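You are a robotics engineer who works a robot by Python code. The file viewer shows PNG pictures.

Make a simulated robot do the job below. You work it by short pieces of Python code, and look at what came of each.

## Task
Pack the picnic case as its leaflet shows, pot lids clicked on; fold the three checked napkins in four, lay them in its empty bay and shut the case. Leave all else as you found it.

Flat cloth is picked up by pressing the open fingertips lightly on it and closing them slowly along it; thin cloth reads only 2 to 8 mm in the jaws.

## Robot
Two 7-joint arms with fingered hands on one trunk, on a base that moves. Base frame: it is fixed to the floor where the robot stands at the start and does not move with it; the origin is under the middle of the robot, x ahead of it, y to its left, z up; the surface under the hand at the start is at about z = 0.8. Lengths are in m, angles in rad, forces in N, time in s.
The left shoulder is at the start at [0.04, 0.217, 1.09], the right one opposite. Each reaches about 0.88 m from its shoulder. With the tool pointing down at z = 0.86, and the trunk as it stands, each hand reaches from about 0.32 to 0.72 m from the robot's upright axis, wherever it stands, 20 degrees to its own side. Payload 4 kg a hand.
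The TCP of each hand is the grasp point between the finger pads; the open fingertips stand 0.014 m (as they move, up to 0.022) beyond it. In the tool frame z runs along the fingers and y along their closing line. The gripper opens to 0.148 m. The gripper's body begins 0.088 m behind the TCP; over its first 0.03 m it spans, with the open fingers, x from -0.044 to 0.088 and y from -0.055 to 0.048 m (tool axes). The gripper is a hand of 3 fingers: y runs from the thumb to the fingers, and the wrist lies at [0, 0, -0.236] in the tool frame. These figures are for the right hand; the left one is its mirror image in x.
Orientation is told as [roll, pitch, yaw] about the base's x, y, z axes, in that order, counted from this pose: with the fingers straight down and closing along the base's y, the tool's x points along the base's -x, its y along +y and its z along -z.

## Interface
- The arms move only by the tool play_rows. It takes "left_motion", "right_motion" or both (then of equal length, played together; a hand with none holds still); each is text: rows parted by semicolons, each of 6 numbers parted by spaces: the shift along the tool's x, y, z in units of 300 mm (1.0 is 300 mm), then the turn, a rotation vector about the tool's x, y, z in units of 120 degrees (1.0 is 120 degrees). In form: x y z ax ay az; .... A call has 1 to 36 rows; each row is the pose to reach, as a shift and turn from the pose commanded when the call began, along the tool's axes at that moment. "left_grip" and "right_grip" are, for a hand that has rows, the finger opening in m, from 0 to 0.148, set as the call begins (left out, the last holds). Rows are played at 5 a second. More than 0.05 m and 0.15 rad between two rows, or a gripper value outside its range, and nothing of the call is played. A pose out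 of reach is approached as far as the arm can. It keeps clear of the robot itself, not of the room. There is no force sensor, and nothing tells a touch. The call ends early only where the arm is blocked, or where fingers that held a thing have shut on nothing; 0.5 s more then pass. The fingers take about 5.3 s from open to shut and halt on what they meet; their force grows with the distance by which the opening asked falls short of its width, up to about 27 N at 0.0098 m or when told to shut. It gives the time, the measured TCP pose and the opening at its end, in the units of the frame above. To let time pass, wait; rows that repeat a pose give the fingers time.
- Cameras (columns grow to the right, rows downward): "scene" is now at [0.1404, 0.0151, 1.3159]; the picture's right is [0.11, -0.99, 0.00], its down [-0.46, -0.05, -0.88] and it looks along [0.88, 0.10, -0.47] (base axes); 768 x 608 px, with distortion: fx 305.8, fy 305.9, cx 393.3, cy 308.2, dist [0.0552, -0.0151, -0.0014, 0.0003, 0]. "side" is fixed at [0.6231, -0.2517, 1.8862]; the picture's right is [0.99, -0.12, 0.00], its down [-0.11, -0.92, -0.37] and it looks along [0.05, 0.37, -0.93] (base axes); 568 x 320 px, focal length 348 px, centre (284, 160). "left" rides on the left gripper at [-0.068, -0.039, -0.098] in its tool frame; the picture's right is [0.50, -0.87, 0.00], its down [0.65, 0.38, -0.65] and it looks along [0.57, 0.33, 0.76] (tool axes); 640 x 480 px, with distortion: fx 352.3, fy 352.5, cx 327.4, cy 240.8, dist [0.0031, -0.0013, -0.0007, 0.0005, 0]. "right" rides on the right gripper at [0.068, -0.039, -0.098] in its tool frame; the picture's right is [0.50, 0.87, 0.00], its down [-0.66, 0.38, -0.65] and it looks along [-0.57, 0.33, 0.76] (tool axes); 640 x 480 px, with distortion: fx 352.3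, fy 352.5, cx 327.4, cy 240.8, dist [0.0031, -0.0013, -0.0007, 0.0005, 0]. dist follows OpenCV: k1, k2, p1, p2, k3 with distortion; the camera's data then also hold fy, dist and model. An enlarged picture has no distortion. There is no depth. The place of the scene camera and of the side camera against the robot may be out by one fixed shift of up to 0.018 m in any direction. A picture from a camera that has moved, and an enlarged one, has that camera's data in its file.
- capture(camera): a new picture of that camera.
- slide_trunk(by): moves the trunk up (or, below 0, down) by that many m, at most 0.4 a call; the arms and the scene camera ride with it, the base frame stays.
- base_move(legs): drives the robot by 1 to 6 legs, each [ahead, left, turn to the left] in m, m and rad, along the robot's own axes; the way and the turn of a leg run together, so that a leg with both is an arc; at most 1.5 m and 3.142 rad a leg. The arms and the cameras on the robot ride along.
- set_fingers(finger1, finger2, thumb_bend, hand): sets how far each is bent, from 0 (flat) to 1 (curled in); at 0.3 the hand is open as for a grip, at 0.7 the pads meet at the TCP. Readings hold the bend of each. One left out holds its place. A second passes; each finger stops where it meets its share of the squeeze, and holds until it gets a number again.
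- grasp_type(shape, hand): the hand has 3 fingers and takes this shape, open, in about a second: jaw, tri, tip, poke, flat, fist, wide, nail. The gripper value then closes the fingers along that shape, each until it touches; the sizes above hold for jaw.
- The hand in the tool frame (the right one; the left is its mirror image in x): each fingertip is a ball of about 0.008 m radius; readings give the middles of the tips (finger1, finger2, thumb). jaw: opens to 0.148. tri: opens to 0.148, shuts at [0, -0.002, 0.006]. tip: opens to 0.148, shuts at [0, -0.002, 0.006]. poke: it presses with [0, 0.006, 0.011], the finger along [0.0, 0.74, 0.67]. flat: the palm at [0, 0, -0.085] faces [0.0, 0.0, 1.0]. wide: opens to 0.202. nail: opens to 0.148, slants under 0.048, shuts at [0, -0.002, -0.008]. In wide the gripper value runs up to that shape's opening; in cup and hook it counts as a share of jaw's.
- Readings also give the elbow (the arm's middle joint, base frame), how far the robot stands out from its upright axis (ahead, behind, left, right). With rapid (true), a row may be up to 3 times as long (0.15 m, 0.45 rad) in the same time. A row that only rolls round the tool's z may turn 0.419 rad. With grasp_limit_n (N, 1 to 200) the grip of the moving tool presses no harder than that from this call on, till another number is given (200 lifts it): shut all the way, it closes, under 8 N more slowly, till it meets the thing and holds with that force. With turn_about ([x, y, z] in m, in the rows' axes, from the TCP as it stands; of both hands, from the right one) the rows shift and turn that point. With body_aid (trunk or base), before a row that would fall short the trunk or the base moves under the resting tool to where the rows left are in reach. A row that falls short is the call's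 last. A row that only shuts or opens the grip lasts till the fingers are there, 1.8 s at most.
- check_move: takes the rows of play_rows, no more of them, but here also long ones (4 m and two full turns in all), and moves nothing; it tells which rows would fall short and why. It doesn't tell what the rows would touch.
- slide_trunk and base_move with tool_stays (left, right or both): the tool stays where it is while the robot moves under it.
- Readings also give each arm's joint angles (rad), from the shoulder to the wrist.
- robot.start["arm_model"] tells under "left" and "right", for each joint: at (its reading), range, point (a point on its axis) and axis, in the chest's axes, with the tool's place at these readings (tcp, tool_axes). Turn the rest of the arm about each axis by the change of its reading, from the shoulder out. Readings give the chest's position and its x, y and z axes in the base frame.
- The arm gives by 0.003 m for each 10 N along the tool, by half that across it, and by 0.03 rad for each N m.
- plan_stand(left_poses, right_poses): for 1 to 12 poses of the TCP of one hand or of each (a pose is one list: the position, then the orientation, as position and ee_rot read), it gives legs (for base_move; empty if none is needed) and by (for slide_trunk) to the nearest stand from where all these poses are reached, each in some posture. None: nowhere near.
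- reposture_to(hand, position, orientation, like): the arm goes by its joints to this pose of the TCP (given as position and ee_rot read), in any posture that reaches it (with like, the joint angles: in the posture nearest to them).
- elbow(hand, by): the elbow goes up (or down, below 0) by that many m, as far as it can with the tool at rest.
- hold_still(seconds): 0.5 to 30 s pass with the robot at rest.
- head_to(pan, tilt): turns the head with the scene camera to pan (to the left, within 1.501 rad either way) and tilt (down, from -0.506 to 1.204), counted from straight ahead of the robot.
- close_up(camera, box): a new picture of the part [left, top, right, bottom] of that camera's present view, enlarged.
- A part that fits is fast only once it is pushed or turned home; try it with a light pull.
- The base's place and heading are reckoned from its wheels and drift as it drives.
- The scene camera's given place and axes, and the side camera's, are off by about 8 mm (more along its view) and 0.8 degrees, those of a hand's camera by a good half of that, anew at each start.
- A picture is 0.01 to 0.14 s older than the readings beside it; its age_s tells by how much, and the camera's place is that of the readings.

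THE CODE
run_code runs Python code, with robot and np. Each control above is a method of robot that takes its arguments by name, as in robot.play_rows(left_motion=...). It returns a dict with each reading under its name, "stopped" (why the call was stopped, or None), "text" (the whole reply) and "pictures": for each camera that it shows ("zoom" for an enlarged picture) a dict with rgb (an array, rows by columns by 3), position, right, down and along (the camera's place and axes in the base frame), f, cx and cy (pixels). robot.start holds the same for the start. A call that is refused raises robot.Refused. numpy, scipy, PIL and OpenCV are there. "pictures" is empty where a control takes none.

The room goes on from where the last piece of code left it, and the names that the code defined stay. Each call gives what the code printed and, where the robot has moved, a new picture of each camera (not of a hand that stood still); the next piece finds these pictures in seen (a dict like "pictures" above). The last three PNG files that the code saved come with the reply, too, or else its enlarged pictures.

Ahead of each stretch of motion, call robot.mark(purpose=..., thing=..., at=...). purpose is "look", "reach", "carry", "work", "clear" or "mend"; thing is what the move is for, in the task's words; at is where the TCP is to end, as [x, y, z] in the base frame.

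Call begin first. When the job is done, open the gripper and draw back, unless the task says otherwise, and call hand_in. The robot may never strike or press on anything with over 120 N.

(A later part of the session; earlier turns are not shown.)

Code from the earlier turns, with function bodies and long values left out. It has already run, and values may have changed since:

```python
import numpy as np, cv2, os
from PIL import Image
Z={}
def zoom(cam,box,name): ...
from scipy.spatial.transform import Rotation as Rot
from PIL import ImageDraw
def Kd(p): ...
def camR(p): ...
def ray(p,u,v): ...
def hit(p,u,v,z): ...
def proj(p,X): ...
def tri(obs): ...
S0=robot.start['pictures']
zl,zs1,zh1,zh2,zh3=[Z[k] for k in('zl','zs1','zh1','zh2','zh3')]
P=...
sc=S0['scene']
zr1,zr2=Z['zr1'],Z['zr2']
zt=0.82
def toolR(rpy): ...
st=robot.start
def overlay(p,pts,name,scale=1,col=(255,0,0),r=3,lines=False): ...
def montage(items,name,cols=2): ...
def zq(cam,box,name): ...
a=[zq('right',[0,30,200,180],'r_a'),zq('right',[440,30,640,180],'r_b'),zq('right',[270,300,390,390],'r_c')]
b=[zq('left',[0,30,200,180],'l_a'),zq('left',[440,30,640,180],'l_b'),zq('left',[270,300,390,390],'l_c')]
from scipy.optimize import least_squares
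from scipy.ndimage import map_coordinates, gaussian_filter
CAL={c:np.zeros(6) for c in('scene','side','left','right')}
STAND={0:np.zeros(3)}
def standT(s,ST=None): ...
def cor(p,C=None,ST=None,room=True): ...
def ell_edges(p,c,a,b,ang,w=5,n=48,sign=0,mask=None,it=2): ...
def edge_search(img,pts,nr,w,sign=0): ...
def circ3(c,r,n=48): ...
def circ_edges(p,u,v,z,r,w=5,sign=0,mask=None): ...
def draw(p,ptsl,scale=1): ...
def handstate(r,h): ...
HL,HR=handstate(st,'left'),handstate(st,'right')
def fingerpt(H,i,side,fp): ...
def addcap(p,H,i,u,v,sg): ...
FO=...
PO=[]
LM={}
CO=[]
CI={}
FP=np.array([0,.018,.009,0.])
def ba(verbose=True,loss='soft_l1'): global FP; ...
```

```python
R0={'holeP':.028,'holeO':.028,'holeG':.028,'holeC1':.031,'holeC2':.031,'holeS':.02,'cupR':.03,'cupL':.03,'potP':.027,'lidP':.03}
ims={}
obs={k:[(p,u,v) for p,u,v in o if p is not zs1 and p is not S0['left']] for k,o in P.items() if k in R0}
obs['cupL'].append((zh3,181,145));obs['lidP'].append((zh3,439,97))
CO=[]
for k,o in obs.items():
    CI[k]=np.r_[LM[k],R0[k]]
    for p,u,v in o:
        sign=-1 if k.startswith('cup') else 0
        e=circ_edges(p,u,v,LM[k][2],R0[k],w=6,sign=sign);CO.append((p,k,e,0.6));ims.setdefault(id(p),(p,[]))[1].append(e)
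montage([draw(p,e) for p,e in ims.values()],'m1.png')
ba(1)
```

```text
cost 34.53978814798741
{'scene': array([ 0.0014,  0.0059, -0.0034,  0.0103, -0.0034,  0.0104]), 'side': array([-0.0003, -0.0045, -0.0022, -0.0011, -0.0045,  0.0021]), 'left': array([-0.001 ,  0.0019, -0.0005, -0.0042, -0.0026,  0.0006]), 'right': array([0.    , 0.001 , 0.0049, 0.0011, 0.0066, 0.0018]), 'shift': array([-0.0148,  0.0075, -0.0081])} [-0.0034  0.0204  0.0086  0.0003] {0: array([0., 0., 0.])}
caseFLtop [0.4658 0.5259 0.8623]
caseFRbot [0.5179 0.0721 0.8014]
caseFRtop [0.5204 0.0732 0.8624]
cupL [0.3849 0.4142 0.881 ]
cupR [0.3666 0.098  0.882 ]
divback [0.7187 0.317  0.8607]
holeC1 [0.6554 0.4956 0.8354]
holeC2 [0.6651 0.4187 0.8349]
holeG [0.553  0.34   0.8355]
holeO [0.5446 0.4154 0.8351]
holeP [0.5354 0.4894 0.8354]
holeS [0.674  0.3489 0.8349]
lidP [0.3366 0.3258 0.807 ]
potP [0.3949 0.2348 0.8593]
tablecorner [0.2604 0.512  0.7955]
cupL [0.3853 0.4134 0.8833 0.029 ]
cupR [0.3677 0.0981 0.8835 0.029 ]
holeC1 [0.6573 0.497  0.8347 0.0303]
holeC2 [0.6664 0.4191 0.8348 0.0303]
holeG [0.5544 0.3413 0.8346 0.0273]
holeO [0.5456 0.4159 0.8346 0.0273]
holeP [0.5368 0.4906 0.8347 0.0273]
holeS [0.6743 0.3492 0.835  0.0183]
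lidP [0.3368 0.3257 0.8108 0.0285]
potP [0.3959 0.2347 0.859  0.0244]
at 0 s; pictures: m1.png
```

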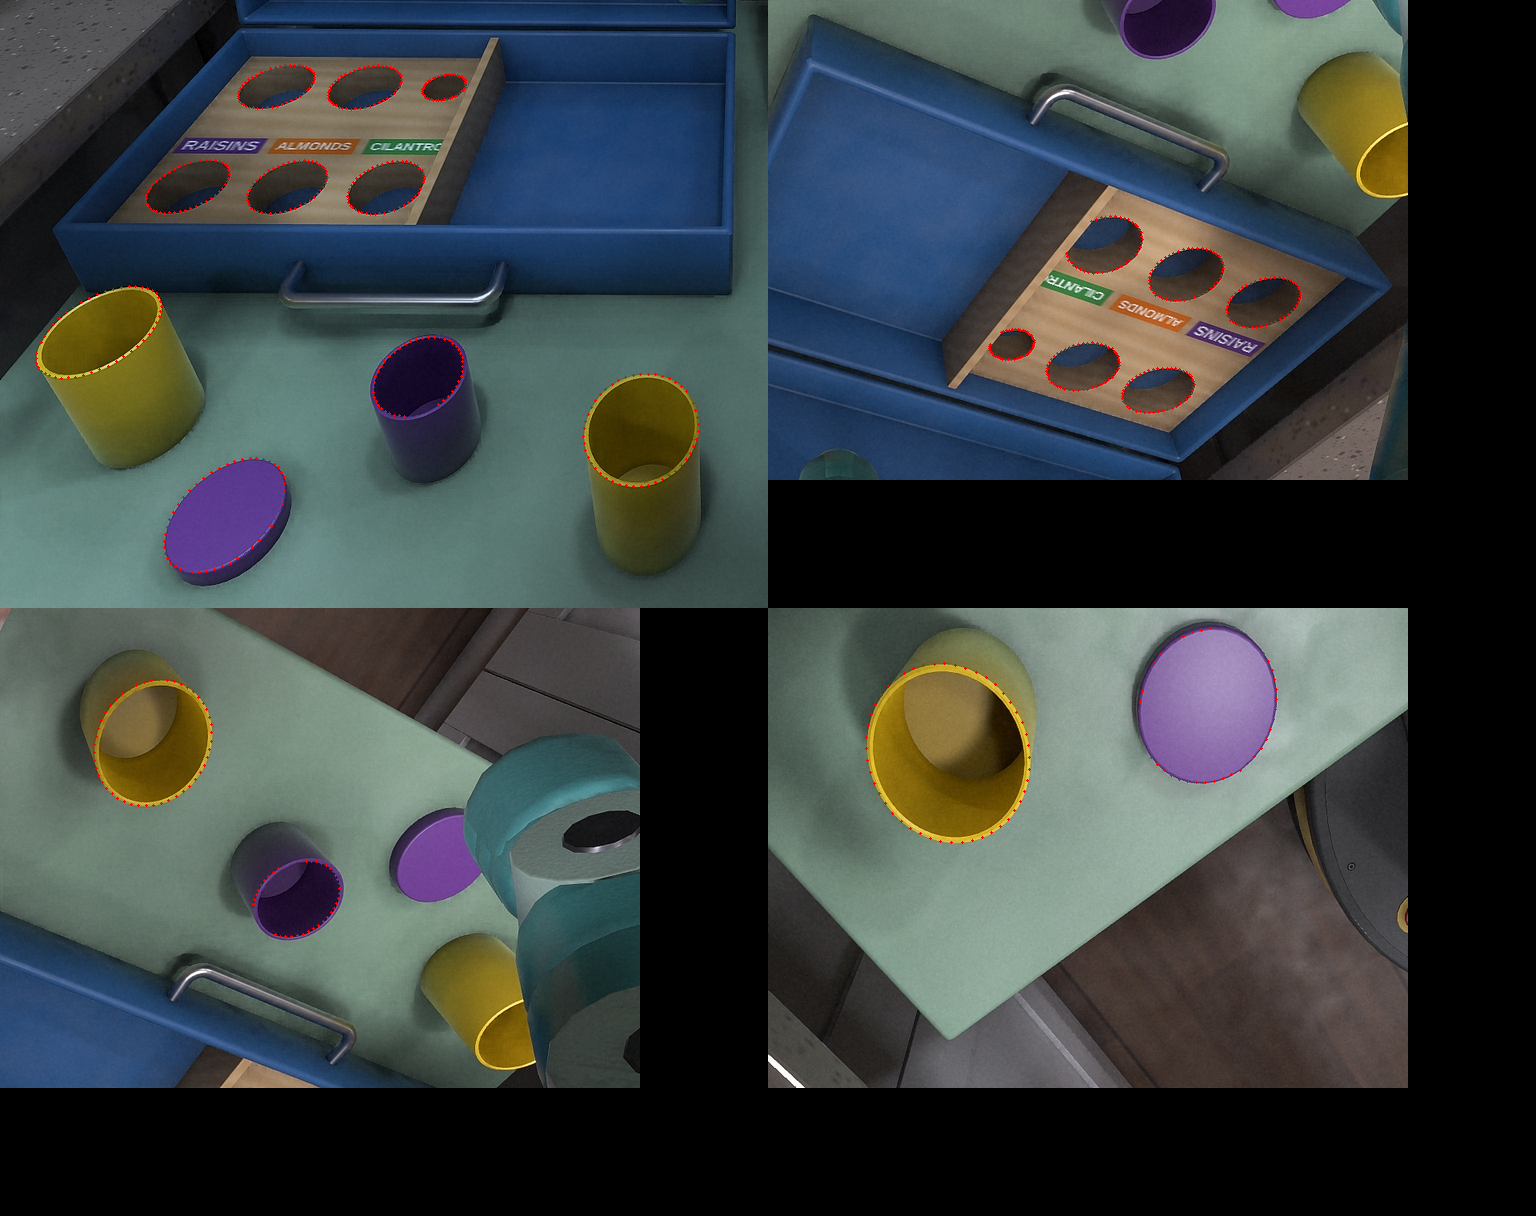

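```python
scq,sdq,rq,lq=[cor(S0[c]) for c in('scene','side','right','left')]
a=zq('scene',[170,215,400,350],'lid_sc');b=zq('side',[240,0,380,180],'lid_sd');c=zq('right',[210,250,530,480],'lid_r')
montage([a['rgb'],c['rgb'],b['rgb']],'m1.png')
Image.fromarray(S0['side']['rgb']).resize((1420,800),Image.LANCZOS).save('m2.png')
```

```text
at 0 s; pictures: m1.png, m2.png
```

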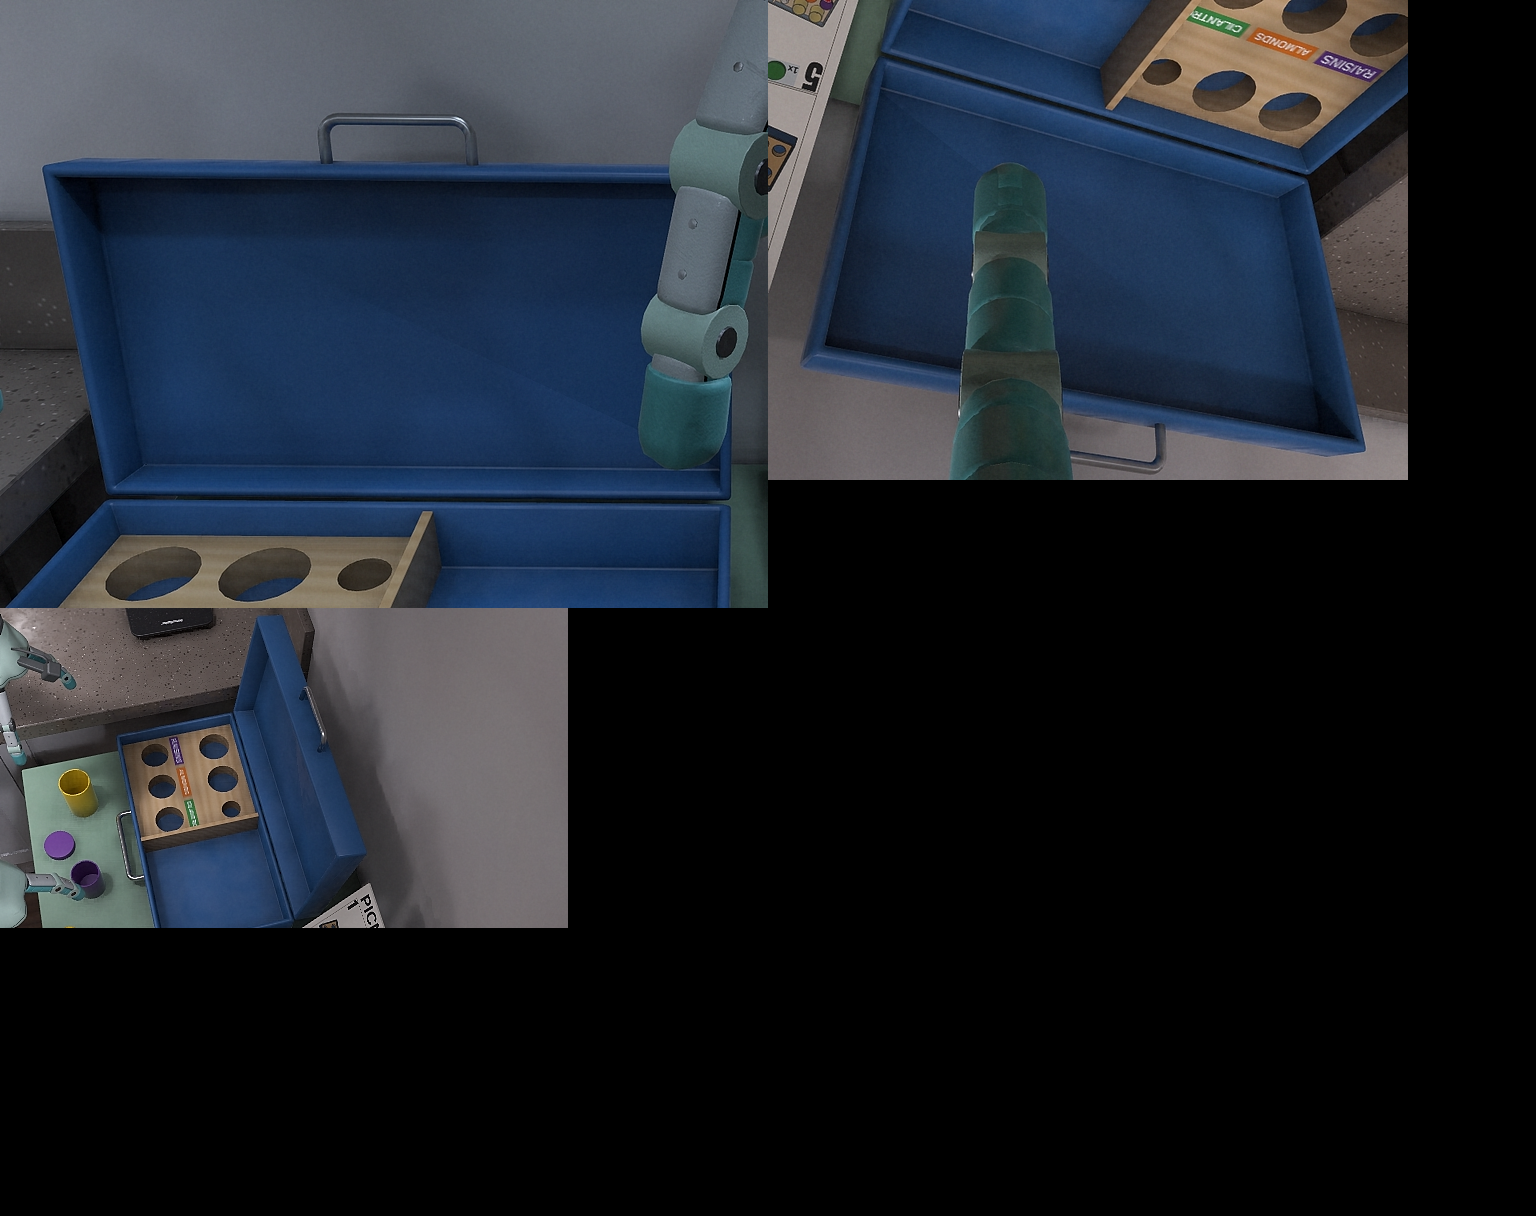

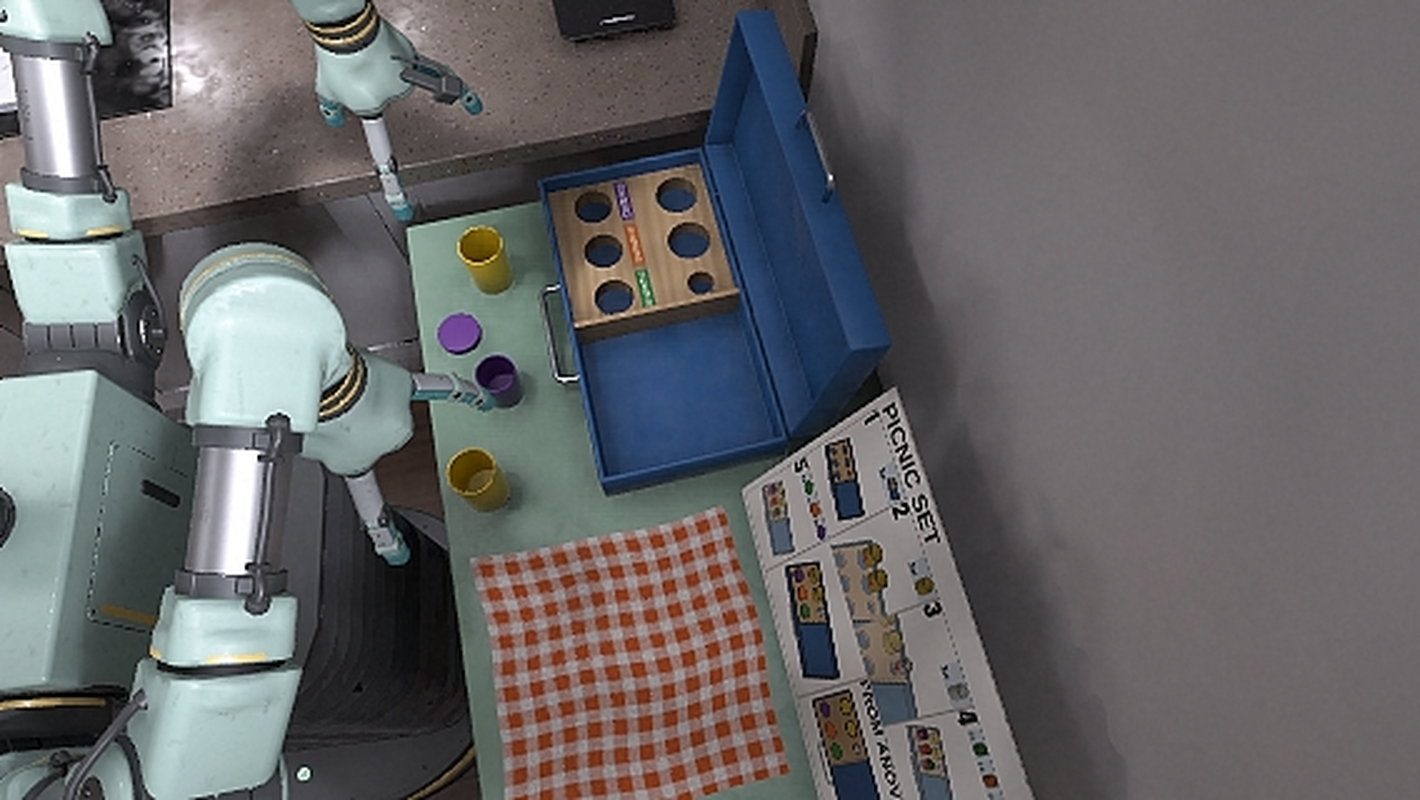

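```python
def T(*o): return tri([(cor(p),u,v) for p,u,v in o])
a,b,c=Z['lid_sc'],Z['lid_sd'],Z['lid_r']
print('lid TL',*T((a,44,166),(c,1364-768,445),(b,257,618-608)))
print('lid TR',*T((c,803-768,359),(b,337,856-608)))
print('lid TR back',hit(cor(b),365,854-608,1.085))
print('lid hingeL',*T((a,106,494),(c,1308-768,180),(b,234,712-608)))
print('case BL',*T((a,109,502),(c,1309-768,171),(b,231,715-608)))
print('case BR',*T((a,730,506),(c,881-768,50),(b,290,920-608)))
print('handle L',*T((a,327,121),(c,1160-768,465),(b,309,690-608)))
print('handle R',*T((a,467,122),(b,325,745-608)))
print('counter edge (z=.9)',[hit(sdq,u/2.5,v/2.5,.9) for u,v in((135,222),(700,112))],[hit(scq,u,v,.9) for u,v in((0,490),(197,316))])
print('counter edge (z=.86)',[hit(sdq,u/2.5,v/2.5,.86) for u,v in((135,222),(700,112))],[hit(scq,u,v,.86) for u,v in((0,490),(197,316))])
print('counter left cam',[hit(lq,u,v,z) for z in(.86,.9) for u,v in((130,100),(500,440))])
print('base button',*T((S0['left'],455,115),)) if False else None
zt=0.798
for k,(p,u,v,z) in {'napFL':(sc,415,552,zt),'napFR':(sc,647,557,zt),'napBR':(sc,547,390,zt),'napBL':(sc,408,387,zt),
 'potG top':(zr1,172,95,.86),'potO top':(zr1,333,110,.86),'lidO':(zr1,163,453,zt+.012),'lidG':(zr1,578,431,zt+.012),
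 'shaker top':(zr2,597,343,zt+.065),'shaker bot':(zr2,510,450,zt),'tableBR':(zr1,283,118,zt),'tableRedge':(zr1,760,500,zt),'tableFront':(sc,700,583,zt),'tableFL':(sc,21,579,zt),
 'leafL':(sc,402,378,zt),'leafR':(sc,579,381,zt),'blk corner1':(zr1,268,322,zt),'blk corner2':(zr1,491,336,zt),'pur c1':(zr2,298,326,zt),'pur c2':(zr2,694,381,zt)}.items():
    print(k,hit(cor(p),u,v,z))
print('leaf TL',*T((sc,404.5,254),(S0['side'],896/2.5,388/2.5),(S0['right'],207,403)))
print('leaf BL',*T((sc,402,377),(S0['side'],743/2.5,489/2.5),(S0['right'],264,216)))
```

```text
lid TL [0.7417 0.5551 1.0984] [0.0019, 0.0012, 0.0009]
lid TR [0.7933 0.1011 1.1057] [0.0033, 0.0033]
lid TR back [0.8386 0.1123 1.085 ]
lid hingeL [0.7022 0.5528 0.8667] [0.0014, 0.0018, 0.0026]
case BL [0.6953 0.5478 0.8635] [0.0007, 0.0015, 0.002]
case BR [0.7468 0.0984 0.8671] [0.001, 0.0011, 0.0013]
handle L [0.7967 0.3816 1.1221] [0.0014, 0.0021, 0.0032]
handle R [0.8042 0.2821 1.1222] [0.0048, 0.0048]
counter edge (z=.9) [array([-0.0622,  0.4912,  0.9   ]), array([0.7002, 0.5828, 0.9   ])] [array([0.3099, 0.541 , 0.9   ]), array([0.7511, 0.5941, 0.9   ])]
counter edge (z=.86) [array([-0.0895,  0.5211,  0.86  ]), array([0.704 , 0.6163, 0.86  ])] [array([0.3287, 0.5925, 0.86  ]), array([0.8136, 0.6509, 0.86  ])]
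counter left cam [array([0.427 , 0.5835, 0.86  ]), array([-0.755 ,  0.4441,  0.86  ]), array([0.428 , 0.5579, 0.9   ]), array([-0.6339,  0.4326,  0.9   ])]
napFL [0.3448 0.0098 0.798 ]
napFR [ 0.3814 -0.3066  0.798 ]
napBR [ 0.7009 -0.2782  0.798 ]
napBL [0.6671 0.0422 0.798 ]
potG top [ 0.9117 -0.4698  0.86  ]
potO top [ 0.9052 -0.5781  0.86  ]
lidO [ 0.6047 -0.3444  0.81  ]
lidG [ 0.65  -0.583  0.81 ]
shaker top [ 0.4433 -0.4163  0.863 ]
shaker bot [ 0.4375 -0.4092  0.798 ]
tableBR [ 0.996  -0.6129  0.798 ]
tableRedge [ 0.623  -0.6585  0.798 ]
tableFront [ 0.3594 -0.3575  0.798 ]
tableFL [0.2597 0.5101 0.798 ]
leafL [0.6964 0.059  0.798 ]
leafR [ 0.7436 -0.3637  0.798 ]
blk corner1 [ 0.736  -0.4689  0.798 ]
blk corner2 [ 0.7404 -0.6028  0.798 ]
pur c1 [ 0.4831 -0.3515  0.798 ]
pur c2 [ 0.4777 -0.5096  0.798 ]
leaf TL [0.8424 0.074  1.0635] [0.0013, 0.0004, 0.0011]
leaf BL [0.693  0.0594 0.8031] [0.0009, 0.0007, 0.0012]
at 0 s; pictures: none, as the robot has not moved
```

```python
def hity(p,u,v,y):
    o,r=ray(p,u,v);return o+r*(y-o[1])/r[1]
a=zq('side',[0,130,230,320],'body')
Image.fromarray(a['rgb']).resize((1420,800),Image.LANCZOS).save('m1.png')
b=zq('left',[380,0,640,260],'body2')
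Image.fromarray(b['rgb']).save('m2.png')
for u,v in((95,372),(195,430),(325,470),(305,465)): print([hity(sdq,u/2.5,v/2.5,y) for y in(.12,.15,.18)])
for u,v in((50,688),(318,630),(310,650)): print([hity(sdq,u/2.5,v/2.5,y) for y in(-.09,-.12,-.15)])
print(robot.plan_stand(left_poses=[[.657,.497,.87,0,0,0],[.657,.497,.97,0,0,0],[.385,.413,.87,0,0,0]])['text'])
```

```text
[array([0.1247, 0.12  , 1.1964]), array([0.0845, 0.15  , 1.1395]), array([0.0443, 0.18  , 1.0825])]
[array([0.1297, 0.12  , 1.0484]), array([0.0899, 0.15  , 0.9791]), array([0.0501, 0.18  , 0.9098])]
[array([0.1949, 0.12  , 0.8863]), array([0.1605, 0.15  , 0.8035]), array([0.1261, 0.18  , 0.7207])]
[array([0.1818, 0.12  , 0.911 ]), array([0.1463, 0.15  , 0.8303]), array([0.1109, 0.18  , 0.7495])]
[array([-0.1109, -0.09  ,  0.8573]), array([ 0.0321, -0.12  ,  1.0611]), array([ 0.1752, -0.15  ,  1.2648])]
[array([ 0.249 , -0.09  ,  1.0165]), array([ 0.3205, -0.12  ,  1.1885]), array([ 0.3919, -0.15  ,  1.3606])]
[array([ 0.1926, -0.09  ,  0.8992]), array([ 0.2753, -0.12  ,  1.0946]), array([ 0.3579, -0.15  ,  1.29  ])]
legs: [[0.075, 0.15, 0.0]]
by: 0.1
at 0 s; pictures: scene, side, m1.png, m2.png
```

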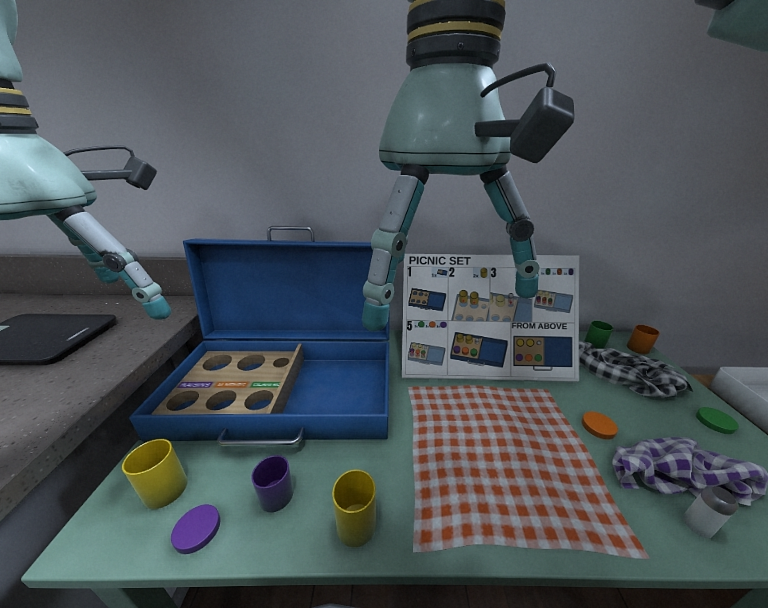

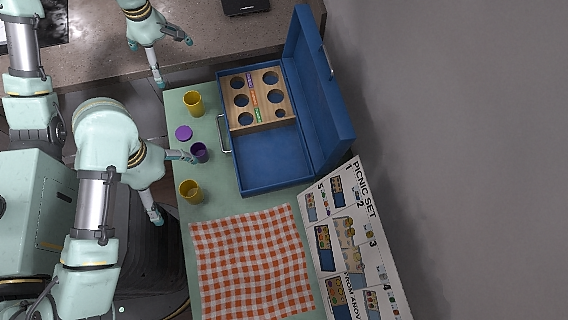

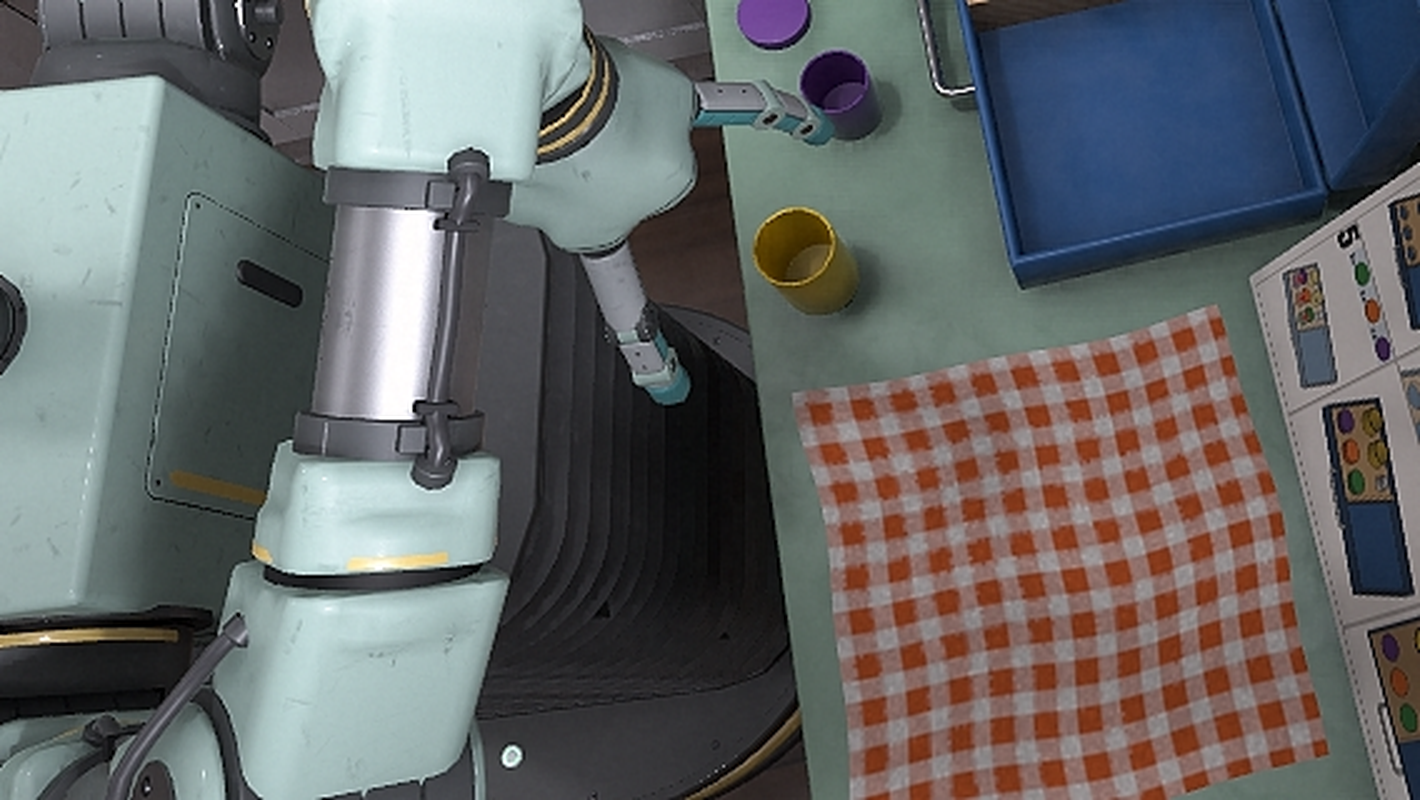

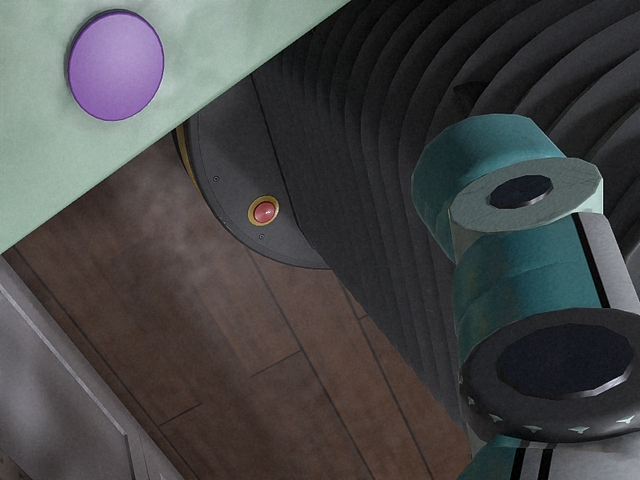

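```python
bq=cor(Z['body'])
for z in(.7,.75,.8,.85,.9): print(z,[hit(bq,u/2.5,v/2.5,z)[:2] for u,v in((545,245),(535,520),(510,570),(590,260),(575,520))])
b2=cor(Z['body2'])
for z in(.15,.2,.25,.3): print(z,[hit(b2,u,v,z)[:2] for u,v in((255,75),(300,228),(175,135),(215,215),(325,268))],[hit(bq,u/2.5,v/2.5,z)[:2] for u,v in((480,715),(730,700),(800,730),(690,800),(700,305))])
for z in(0,.1): print('cabinet foot',z,[hit(b2,u,v,z)[:2] for u,v in((2,255),(185,478))])
print(robot.check_move(left_motion='0 0 0.5 0 0 0')['text'])
```

```text
0.7 [array([0.1156, 0.187 ]), array([ 0.1173, -0.0397]), array([ 0.0998, -0.0755]), array([0.1535, 0.1692]), array([ 0.1483, -0.0435])]
0.75 [array([0.1364, 0.1689]), array([ 0.1381, -0.0482]), array([ 0.1213, -0.0825]), array([0.1727, 0.1518]), array([ 0.1678, -0.0519])]
0.8 [array([0.1573, 0.1508]), array([ 0.1588, -0.0568]), array([ 0.1428, -0.0895]), array([0.192 , 0.1345]), array([ 0.1873, -0.0602])]
0.85 [array([0.1781, 0.1327]), array([ 0.1796, -0.0653]), array([ 0.1643, -0.0965]), array([0.2112, 0.1172]), array([ 0.2067, -0.0686])]
0.9 [array([0.199 , 0.1146]), array([ 0.2004, -0.0738]), array([ 0.1859, -0.1035]), array([0.2304, 0.0998]), array([ 0.2262, -0.0769])]
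0.15 [array([0.0773, 0.1404]), array([-0.1928,  0.1437]), array([0.0579, 0.2759]), array([-0.097 ,  0.2641]), array([-0.2901,  0.1239])] [array([-0.1617, -0.1493]), array([ 0.1098, -0.1671]), array([ 0.1855, -0.2072]), array([ 0.0668, -0.2627]), array([0.0757, 0.2867])]
0.2 [array([0.0936, 0.149 ]), array([-0.1643,  0.1522]), array([0.0751, 0.2784]), array([-0.0729,  0.2671]), array([-0.2571,  0.1333])] [array([-0.1395, -0.1519]), array([ 0.1242, -0.1693]), array([ 0.1977, -0.2081]), array([ 0.0824, -0.2621]), array([0.0911, 0.2714])]
0.25 [array([0.1099, 0.1576]), array([-0.1358,  0.1606]), array([0.0923, 0.2809]), array([-0.0487,  0.2702]), array([-0.2242,  0.1427])] [array([-0.1172, -0.1546]), array([ 0.1386, -0.1714]), array([ 0.2099, -0.2091]), array([ 0.098 , -0.2614]), array([0.1065, 0.2562])]
0.3 [array([0.1262, 0.1662]), array([-0.1073,  0.1691]), array([0.1094, 0.2834]), array([-0.0245,  0.2732]), array([-0.1913,  0.152 ])] [array([-0.095 , -0.1572]), array([ 0.153 , -0.1735]), array([ 0.2221, -0.2101]), array([ 0.1137, -0.2608]), array([0.1218, 0.241 ])]
cabinet foot 0 [array([-0.0327,  0.6572]), array([-0.8078,  0.5618])]
cabinet foot 0.1 [array([0.0048, 0.6311]), array([-0.7085,  0.5433])]
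every row is in reach
left fingertips at the last pose, as now bent (base frame): [[0.439, 0.409, 0.999], [0.297, 0.409, 0.999], [0.368, 0.286, 0.999]]
at 0 s; pictures: scene, side
```

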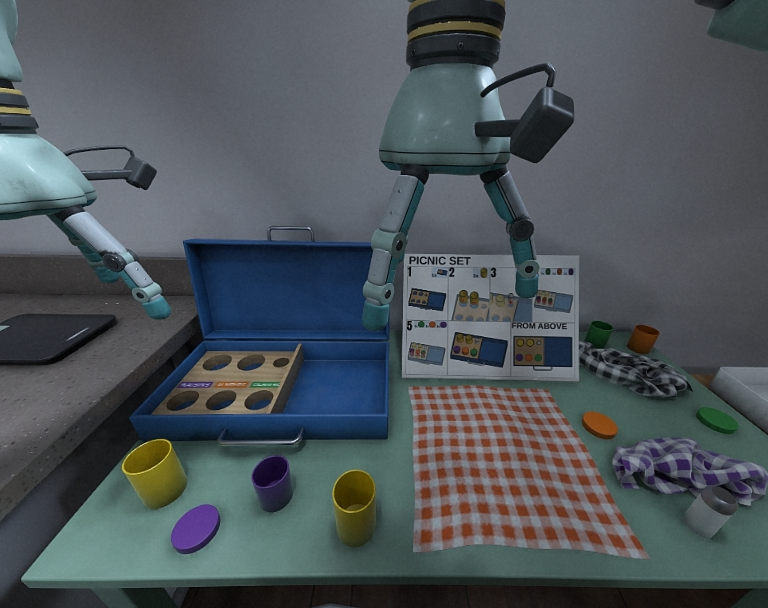

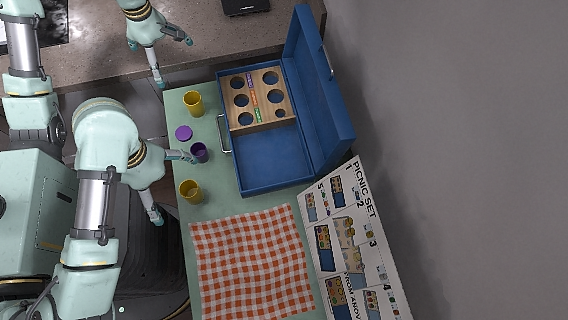

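```python
TH=0.114
Rt=Rot.from_euler('z',TH).as_matrix()
def AL(x): x=np.array(x,float); return (np.r_[x,0] if len(x)==2 else x)@Rt   # room -> table coords
def W(A,L,z=0.): return Rt@np.array([A,L,z])
AM=robot.start['arm_model']
def fk(h,q,chest=None):
    m=AM[h];R=np.eye(3);t=np.zeros(3);pts=[]
    for i in range(7):
        p=np.array(m['point'][i]);a=np.array(m['axis'][i]);a=a/np.linalg.norm(a)
        pts.append(R@p+t)
        Ri=Rot.from_rotvec(a*(q[i]-m['at'][i])).as_matrix()
        t=R@(p-Ri@p)+t;R=R@Ri
    tcp=R@np.array(m['tcp'])+t;TR=R@np.array(m['tool_axes']).T
    pts=np.array(pts)
    if chest is not None:
        c,C=chest;return C@tcp+c,C@TR,pts@C.T+c
    return tcp,TR,pts
for q4 in(0.035,.2,.4,.6,.8,1.2,2.,2.5):
    q=list(AM['right']['at']);q[3]=q4;_,_,p=fk('right',q);print(q4,np.linalg.norm(p[5]-p[1]))
ST={'r':robot.start,'stand':0,'cmd':{}}
def upd(r):
    ST['r']=r
    for c,p in r.get('pictures',{}).items():
        if c!='zoom': p['cam']=c;p['stand']=ST['stand']
    if r.get('stopped'): print('STOPPED:',r['stopped'])
    return r
def pose(h):
    r=ST['r'];return np.array(r[h+'_position'],float),toolR(r[h+'_ee_rot'])
def cap(cam):
    r=robot.capture(camera=cam);p=r['pictures'][cam];p['cam']=cam;p['stand']=ST['stand'];return p
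def zq(cam,box,name=None):
    p=robot.close_up(camera=cam,box=[int(b) for b in box])['pictures']['zoom'];p['cam']=cam;p['stand']=ST['stand']
    if name: Z[name]=p
    return p
def toroom(x): Rs,ts=standT(ST['stand']);return np.array(x,float)@Rs.T+ts
def totold(x): Rs,ts=standT(ST['stand']);return (np.array(x,float)-ts)@Rs
print('pepper',hit(lq,165,372,.9),'glass',hit(lq,172,470,.9),'sink',hit(lq,295,360,.9),hit(lq,300,420,.9))
robot.mark(purpose='look',thing='table edge and the things on its right half',at=[0.383,0.013,1.197])
r=upd(robot.head_to(pan=-0.55,tilt=0.92));print(r['text'])
```

```text
0.035 0.6440135687191514
0.2 0.6458993414972629
0.4 0.6424029554659334
0.6 0.632607423511383
0.8 0.6166162970428065
1.2 0.5667924980687845
2.0 0.40471035882927836
2.5 0.27268026658260625
pepper [0.0406 0.9192 0.9   ] glass [-0.3737  1.3277  0.9   ] sink [-0.0498  0.6781  0.9   ] [-0.2737  0.8113  0.9   ]
t: 1.4
left_position: [0.3692, 0.3691, 1.1536]
left_ee_rot: [-0.003, 0.003, 0.0]
left_grip_width: 0.1478
left_shape: jaw
left_bend: [0.3, 0.3, 0.3]
left_fingertips: [[-0.0714, 0.041, 0.0057], [0.0707, 0.0409, 0.006], [-0.0003, -0.082, 0.0056]]
left_joint angles: [-0.175, 2.325, 0.522, 1.726, -1.485, 2.058, -1.794]
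left_elbow: [0.111, 0.473, 1.343]
right_position: [0.3828, 0.0134, 1.1967]
right_ee_rot: [0.0, 0.003, -0.002]
right_grip_width: 0.1478
right_shape: jaw
right_bend: [0.3, 0.3, 0.3]
right_fingertips: [[0.071, 0.0408, 0.0063], [-0.0719, 0.0411, 0.0059], [-0.0004, -0.0822, 0.0059]]
right_joint angles: [2.311, 0.15, -1.485, 1.398, -1.73, 2.347, 2.086]
right_elbow: [0.308, -0.241, 1.339]
trunk travel left (down, up): [-0.26, 0.246]
robot x, y, heading: [0.0008, 0.0008, -0.006]
stands out: [0.47, 0.28, 0.56, 0.3]
chest position: [0.0038, 0.0017, 1.0896]
chest axes: [[1.0, 0.0, -0.0035], [0.0, 1.0, -0.0015], [0.0035, 0.0015, 1.0]]
head pan, tilt: [-0.548, 0.918]
at 1 s; pictures: scene, side
```

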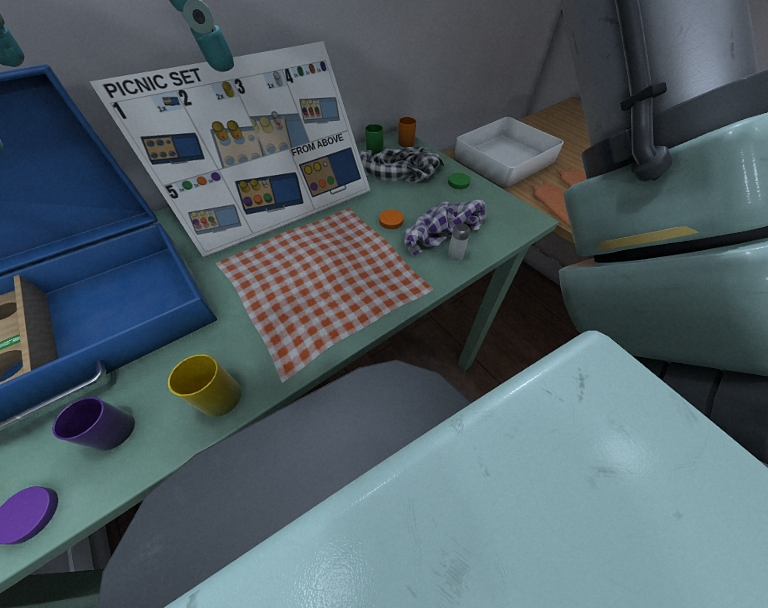

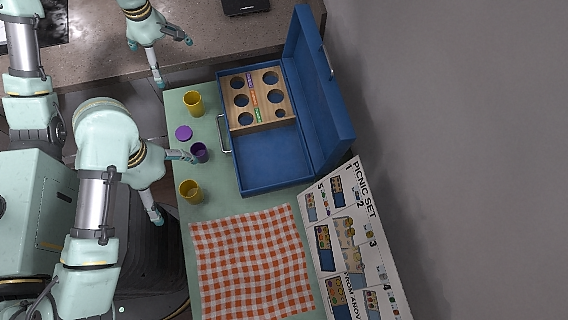

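```python
s1=cap('scene');q1=cor(s1);print(s1['position'])
for z in(.9,.95,1.0): print(z,[hit(q1,u,v,z)[:2].round(3) for u,v in((470,402),(440,373),(393,360),(358,368),(197,455),(143,500),(105,570),(100,605))])
print(T((s1,358,368),(Z['body'],535/2.5,520/2.5)))
print('table FR',AL(hit(q1,557,224,.798)),'leg foot',AL(hit(q1,465,370,0)),'leg top',AL(hit(q1,510,262,.73)))
for z in(.6,.7,.75): print('wood',z,[AL(hit(q1,u,v,z)) for u,v in((440,152),(572,243),(578,97))])
a=zq('scene',[340,95,500,275],'s1_r');Image.fromarray(a['rgb']).save('m1.png')
b=zq('scene',[80,30,380,265],'s1_leaf');Image.fromarray(b['rgb']).save('m2.png')
```

```text
[ 0.1029 -0.0459  1.2701]
0.9 [array([ 0.144, -0.186]), array([ 0.192, -0.177]), array([ 0.238, -0.135]), array([ 0.251, -0.09 ]), array([0.249, 0.1  ]), array([0.234, 0.15 ]), array([0.194, 0.183]), array([0.171, 0.187])]
0.95 [array([ 0.135, -0.165]), array([ 0.177, -0.157]), array([ 0.216, -0.121]), array([ 0.228, -0.083]), array([0.226, 0.081]), array([0.213, 0.125]), array([0.178, 0.153]), array([0.158, 0.156])]
1.0 [array([ 0.126, -0.144]), array([ 0.161, -0.138]), array([ 0.195, -0.107]), array([ 0.204, -0.075]), array([0.203, 0.062]), array([0.192, 0.099]), array([0.163, 0.122]), array([0.146, 0.126])]
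(array([ 0.2242, -0.0827,  0.9568]), [0.0008, 0.0008])
table FR [ 0.3112 -0.7167  0.798 ] leg foot [ 0.3476 -0.6765  0.    ] leg top [ 0.3272 -0.6036  0.73  ]
wood 0.6 [array([ 1.0016, -1.017 ,  0.6   ]), array([ 0.3261, -0.9604,  0.6   ]), array([ 0.9754, -1.9711,  0.6   ])]
wood 0.7 [array([ 0.8617, -0.87  ,  0.7   ]), array([ 0.2884, -0.8219,  0.7   ]), array([ 0.8395, -1.6798,  0.7   ])]
wood 0.75 [array([ 0.7918, -0.7965,  0.75  ]), array([ 0.2695, -0.7527,  0.75  ]), array([ 0.7715, -1.5341,  0.75  ])]
at 1 s; pictures: m1.png, m2.png
```

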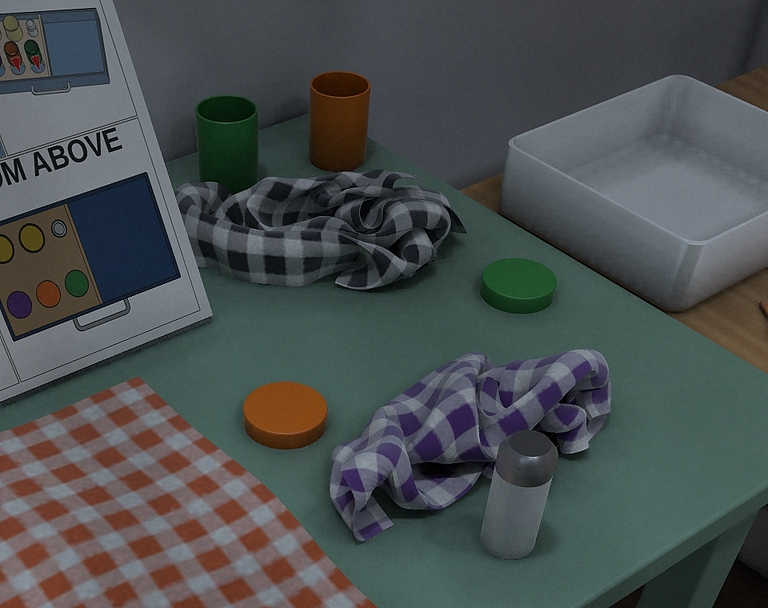

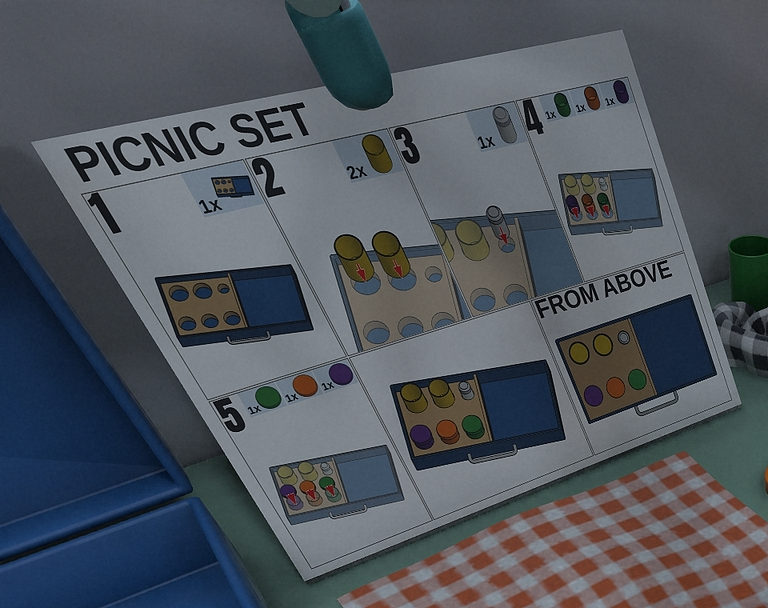

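```python
from scipy.spatial.transform import Slerp
from scipy.interpolate import PchipInterpolator
def Rdown(yaw,tilt=None):
    R=Rot.from_euler('z',yaw).as_matrix()@np.diag([-1.,1,-1])
    if tilt is not None: R=Rot.from_rotvec(tilt).as_matrix()@R
    return R
def dense(p0,R0,wps,rad=0.04):
    """polyline through the waypoints with rounded corners; returns positions, rotations, densely"""
    Ps=[np.array(p0,float)]+[np.array(w[0],float) for w in wps];Rs=[R0]
    for w in wps: Rs.append(Rs[-1] if w[1] is None else w[1])
    n=len(Ps);sl=Slerp(np.arange(n),Rot.from_matrix(Rs));Ps=np.array(Ps)
    lin=lambda u:np.stack([np.interp(u,np.arange(n),Ps[:,k]) for k in range(3)],-1)
    L=np.linalg.norm(np.diff(Ps,axis=0),axis=1)+1e-9
    u=np.linspace(0,n-1,200*(n-1)+1);X=lin(u)
    for i in range(1,n-1):
        rr=wps[i-1][2] if len(wps[i-1])>2 else rad
        if rr<=0: continue
        a=min(.5,rr/L[i-1]);b=min(.5,rr/L[i]);A,B=lin(i-a),lin(i+b)
        m=(u>=i-a)&(u<=i+b);t=np.where(u[m]<i,(u[m]-(i-a))/a/2,.5+(u[m]-i)/b/2)[:,None]
        X[m]=(1-t)**2*A+2*t*(1-t)*Ps[i]+t**2*B
    return X,sl(u)
def plen(X,Rr,v,w):
    d=np.linalg.norm(np.diff(X,axis=0),axis=1)/v;rv=(Rr[:-1].inv()*Rr[1:]).as_rotvec()
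    a=np.linalg.norm(rv,axis=1)/w
    return np.r_[0,np.cumsum(np.maximum(d,a)+1e-9)]
def profile(n,e=2.0):
    t=np.linspace(0,n,20*n+1);e=min(e,n/2);vv=np.minimum(1,np.minimum(t,n-t)/e);s=np.r_[0,np.cumsum((vv[1:]+vv[:-1])/2)];return (s/s[-1])[20::20]
def rows_of(p0,R0,Xs,Rs):
    out=[]
    for x,R in zip(Xs,Rs):
        out.append(' '.join('%.5f'%k for k in np.r_[R0.T@(x-p0)/.3,Rot.from_matrix(R0.T@R).as_rotvec()/np.radians(120)]))
    return out
def plan(paths,v=.04,w=.13,hold=0,nmin=1,ref='meas',told=False,rad=.04):
    """paths: {hand:[(pos,R[,corner radius]),...]} in the room frame"""
    Rs_,ts_=standT(ST['stand']);D={}
    for h,wps in paths.items():
        p0,R0=pose(h) if (ref=='meas' or h not in ST['cmd']) else ST['cmd'][h]
        if not told: wps=[(totold(w_[0]),None if w_[1] is None else Rs_.T@w_[1])+tuple(w_[2:]) for w_ in wps]
        X,Rr=dense(p0,R0,wps,rad);D[h]=(p0,R0,X,Rr,plen(X,Rr,v,w))
    n=max(nmin,int(np.ceil(max(d[4][-1] for d in D.values())+2 if max(d[4][-1] for d in D.values())>.6 else 1)))
    out={};end={}
    for h,(p0,R0,X,Rr,s) in D.items():
        f=profile(n)*s[-1];idx=np.interp(f,s,np.arange(len(s)))
        Xs=np.stack([np.interp(idx,np.arange(len(s)),X[:,k]) for k in range(3)],1);Rs=Slerp(np.arange(len(s)),Rr)(idx).as_matrix()
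        rows=rows_of(p0,R0,Xs,Rs);rows+=[rows[-1]]*hold;out[h]=rows;end[h]=(Xs[-1],Rs[-1])
    return out,end
def brief(h=None):
    r=ST['r']
    for h in ([h] if isinstance(h,str) else h or('left','right')):
        p,R=pose(h);pr=toroom(p)
        print(h,'t',r['t'],'room',pr,'AL',AL(pr),'rot',r[h+'_ee_rot'],'grip',r[h+'_grip_width'],'q',r[h+'_joint angles'],'elbow',r[h+'_elbow'],'chest z',r['chest position'][2])
def go(paths,grip=None,check=False,limit=None,extra={},**kw):
    rows,end=plan(paths,**kw);args={h+'_motion':';'.join(r) for h,r in rows.items()}
    n=len(next(iter(rows.values())))
    if check:
        r=robot.check_move(**args);print(n,'rows:',r['text']);return r
    assert n<=36,n
    for h,g in (grip or {}).items(): args[h+'_grip']=g
    if limit: args['grasp_limit_n']=limit
    r=upd(robot.play_rows(**args,**extra));ST['cmd'].update(end)
    if r['stopped']:
        for h in paths: ST['cmd'].pop(h,None)
    brief(list(paths));return r
def grip(g,limit=None,n=1):
    args={}
    for h,x in g.items(): args[h+'_motion']=';'.join(['0 0 0 0 0 0']*n);args[h+'_grip']=x
    if limit: args['grasp_limit_n']=limit
    r=upd(robot.play_rows(**args));brief(list(g))
    for h in g: print(h,'tips',r[h+'_fingertips'],'bend',r[h+'_bend'])
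    return r
c=CI['cupR']
go({'right':[([c[0],c[1],.96],Rdown(0)),([c[0],c[1],.875],None)]},check=True)
```

```text
11 rows: every row is in reach
right fingertips at the last pose, as now bent (base frame): [[0.296, 0.138, 0.87], [0.438, 0.138, 0.871], [0.367, 0.015, 0.87]]
at 1 s; pictures: scene, side
```

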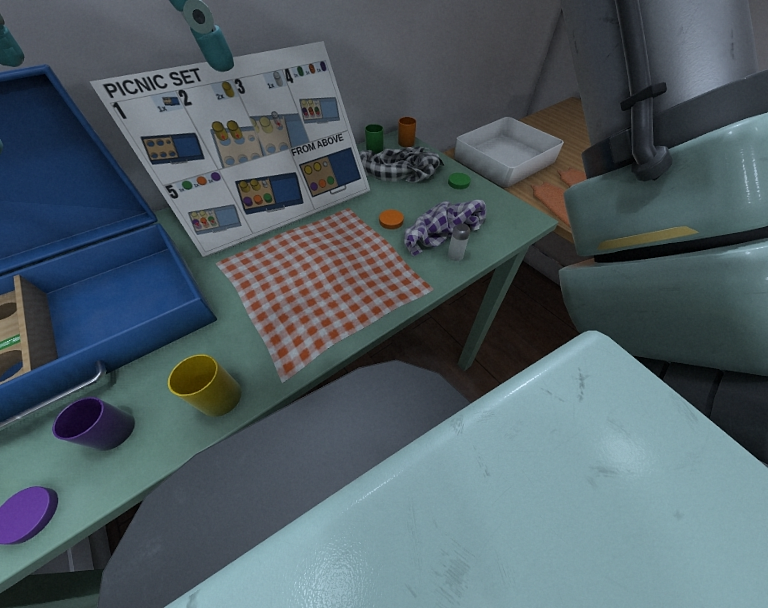

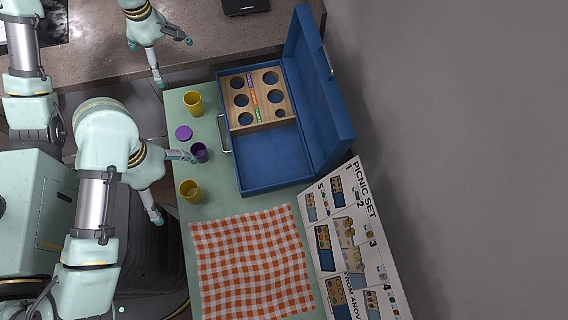

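```python
zq('scene',[0,270,260,475],'s1_l')
robot.mark(purpose='reach',thing='yellow cup',at=[float(c[0]),float(c[1]),.878])
r=go({'right':[([c[0],c[1],1.0],Rdown(-0.1)),([c[0],c[1],.935],None)]},grip={'right':0.088})
print(r['right_fingertips'],r['right_bend'])
Image.fromarray(Z['s1_l']['rgb']).save('m1.png')
```

```text
right t 4.5 room [0.367  0.0975 0.9365] AL [0.3757 0.0551 0.9365] rot [0.002, -0.003, -0.1] grip 0.0888 q [1.78, -0.012, -1.522, 1.784, -1.977, 1.909, 2.855] elbow [0.397, -0.182, 1.168] chest z 1.0896
[[0.0452, 0.027, 0.0061], [-0.045, 0.0261, 0.006], [0.0, -0.0513, 0.0061]] [0.46, 0.46, 0.46]
at 5 s; pictures: scene, right, side, m1.png
```

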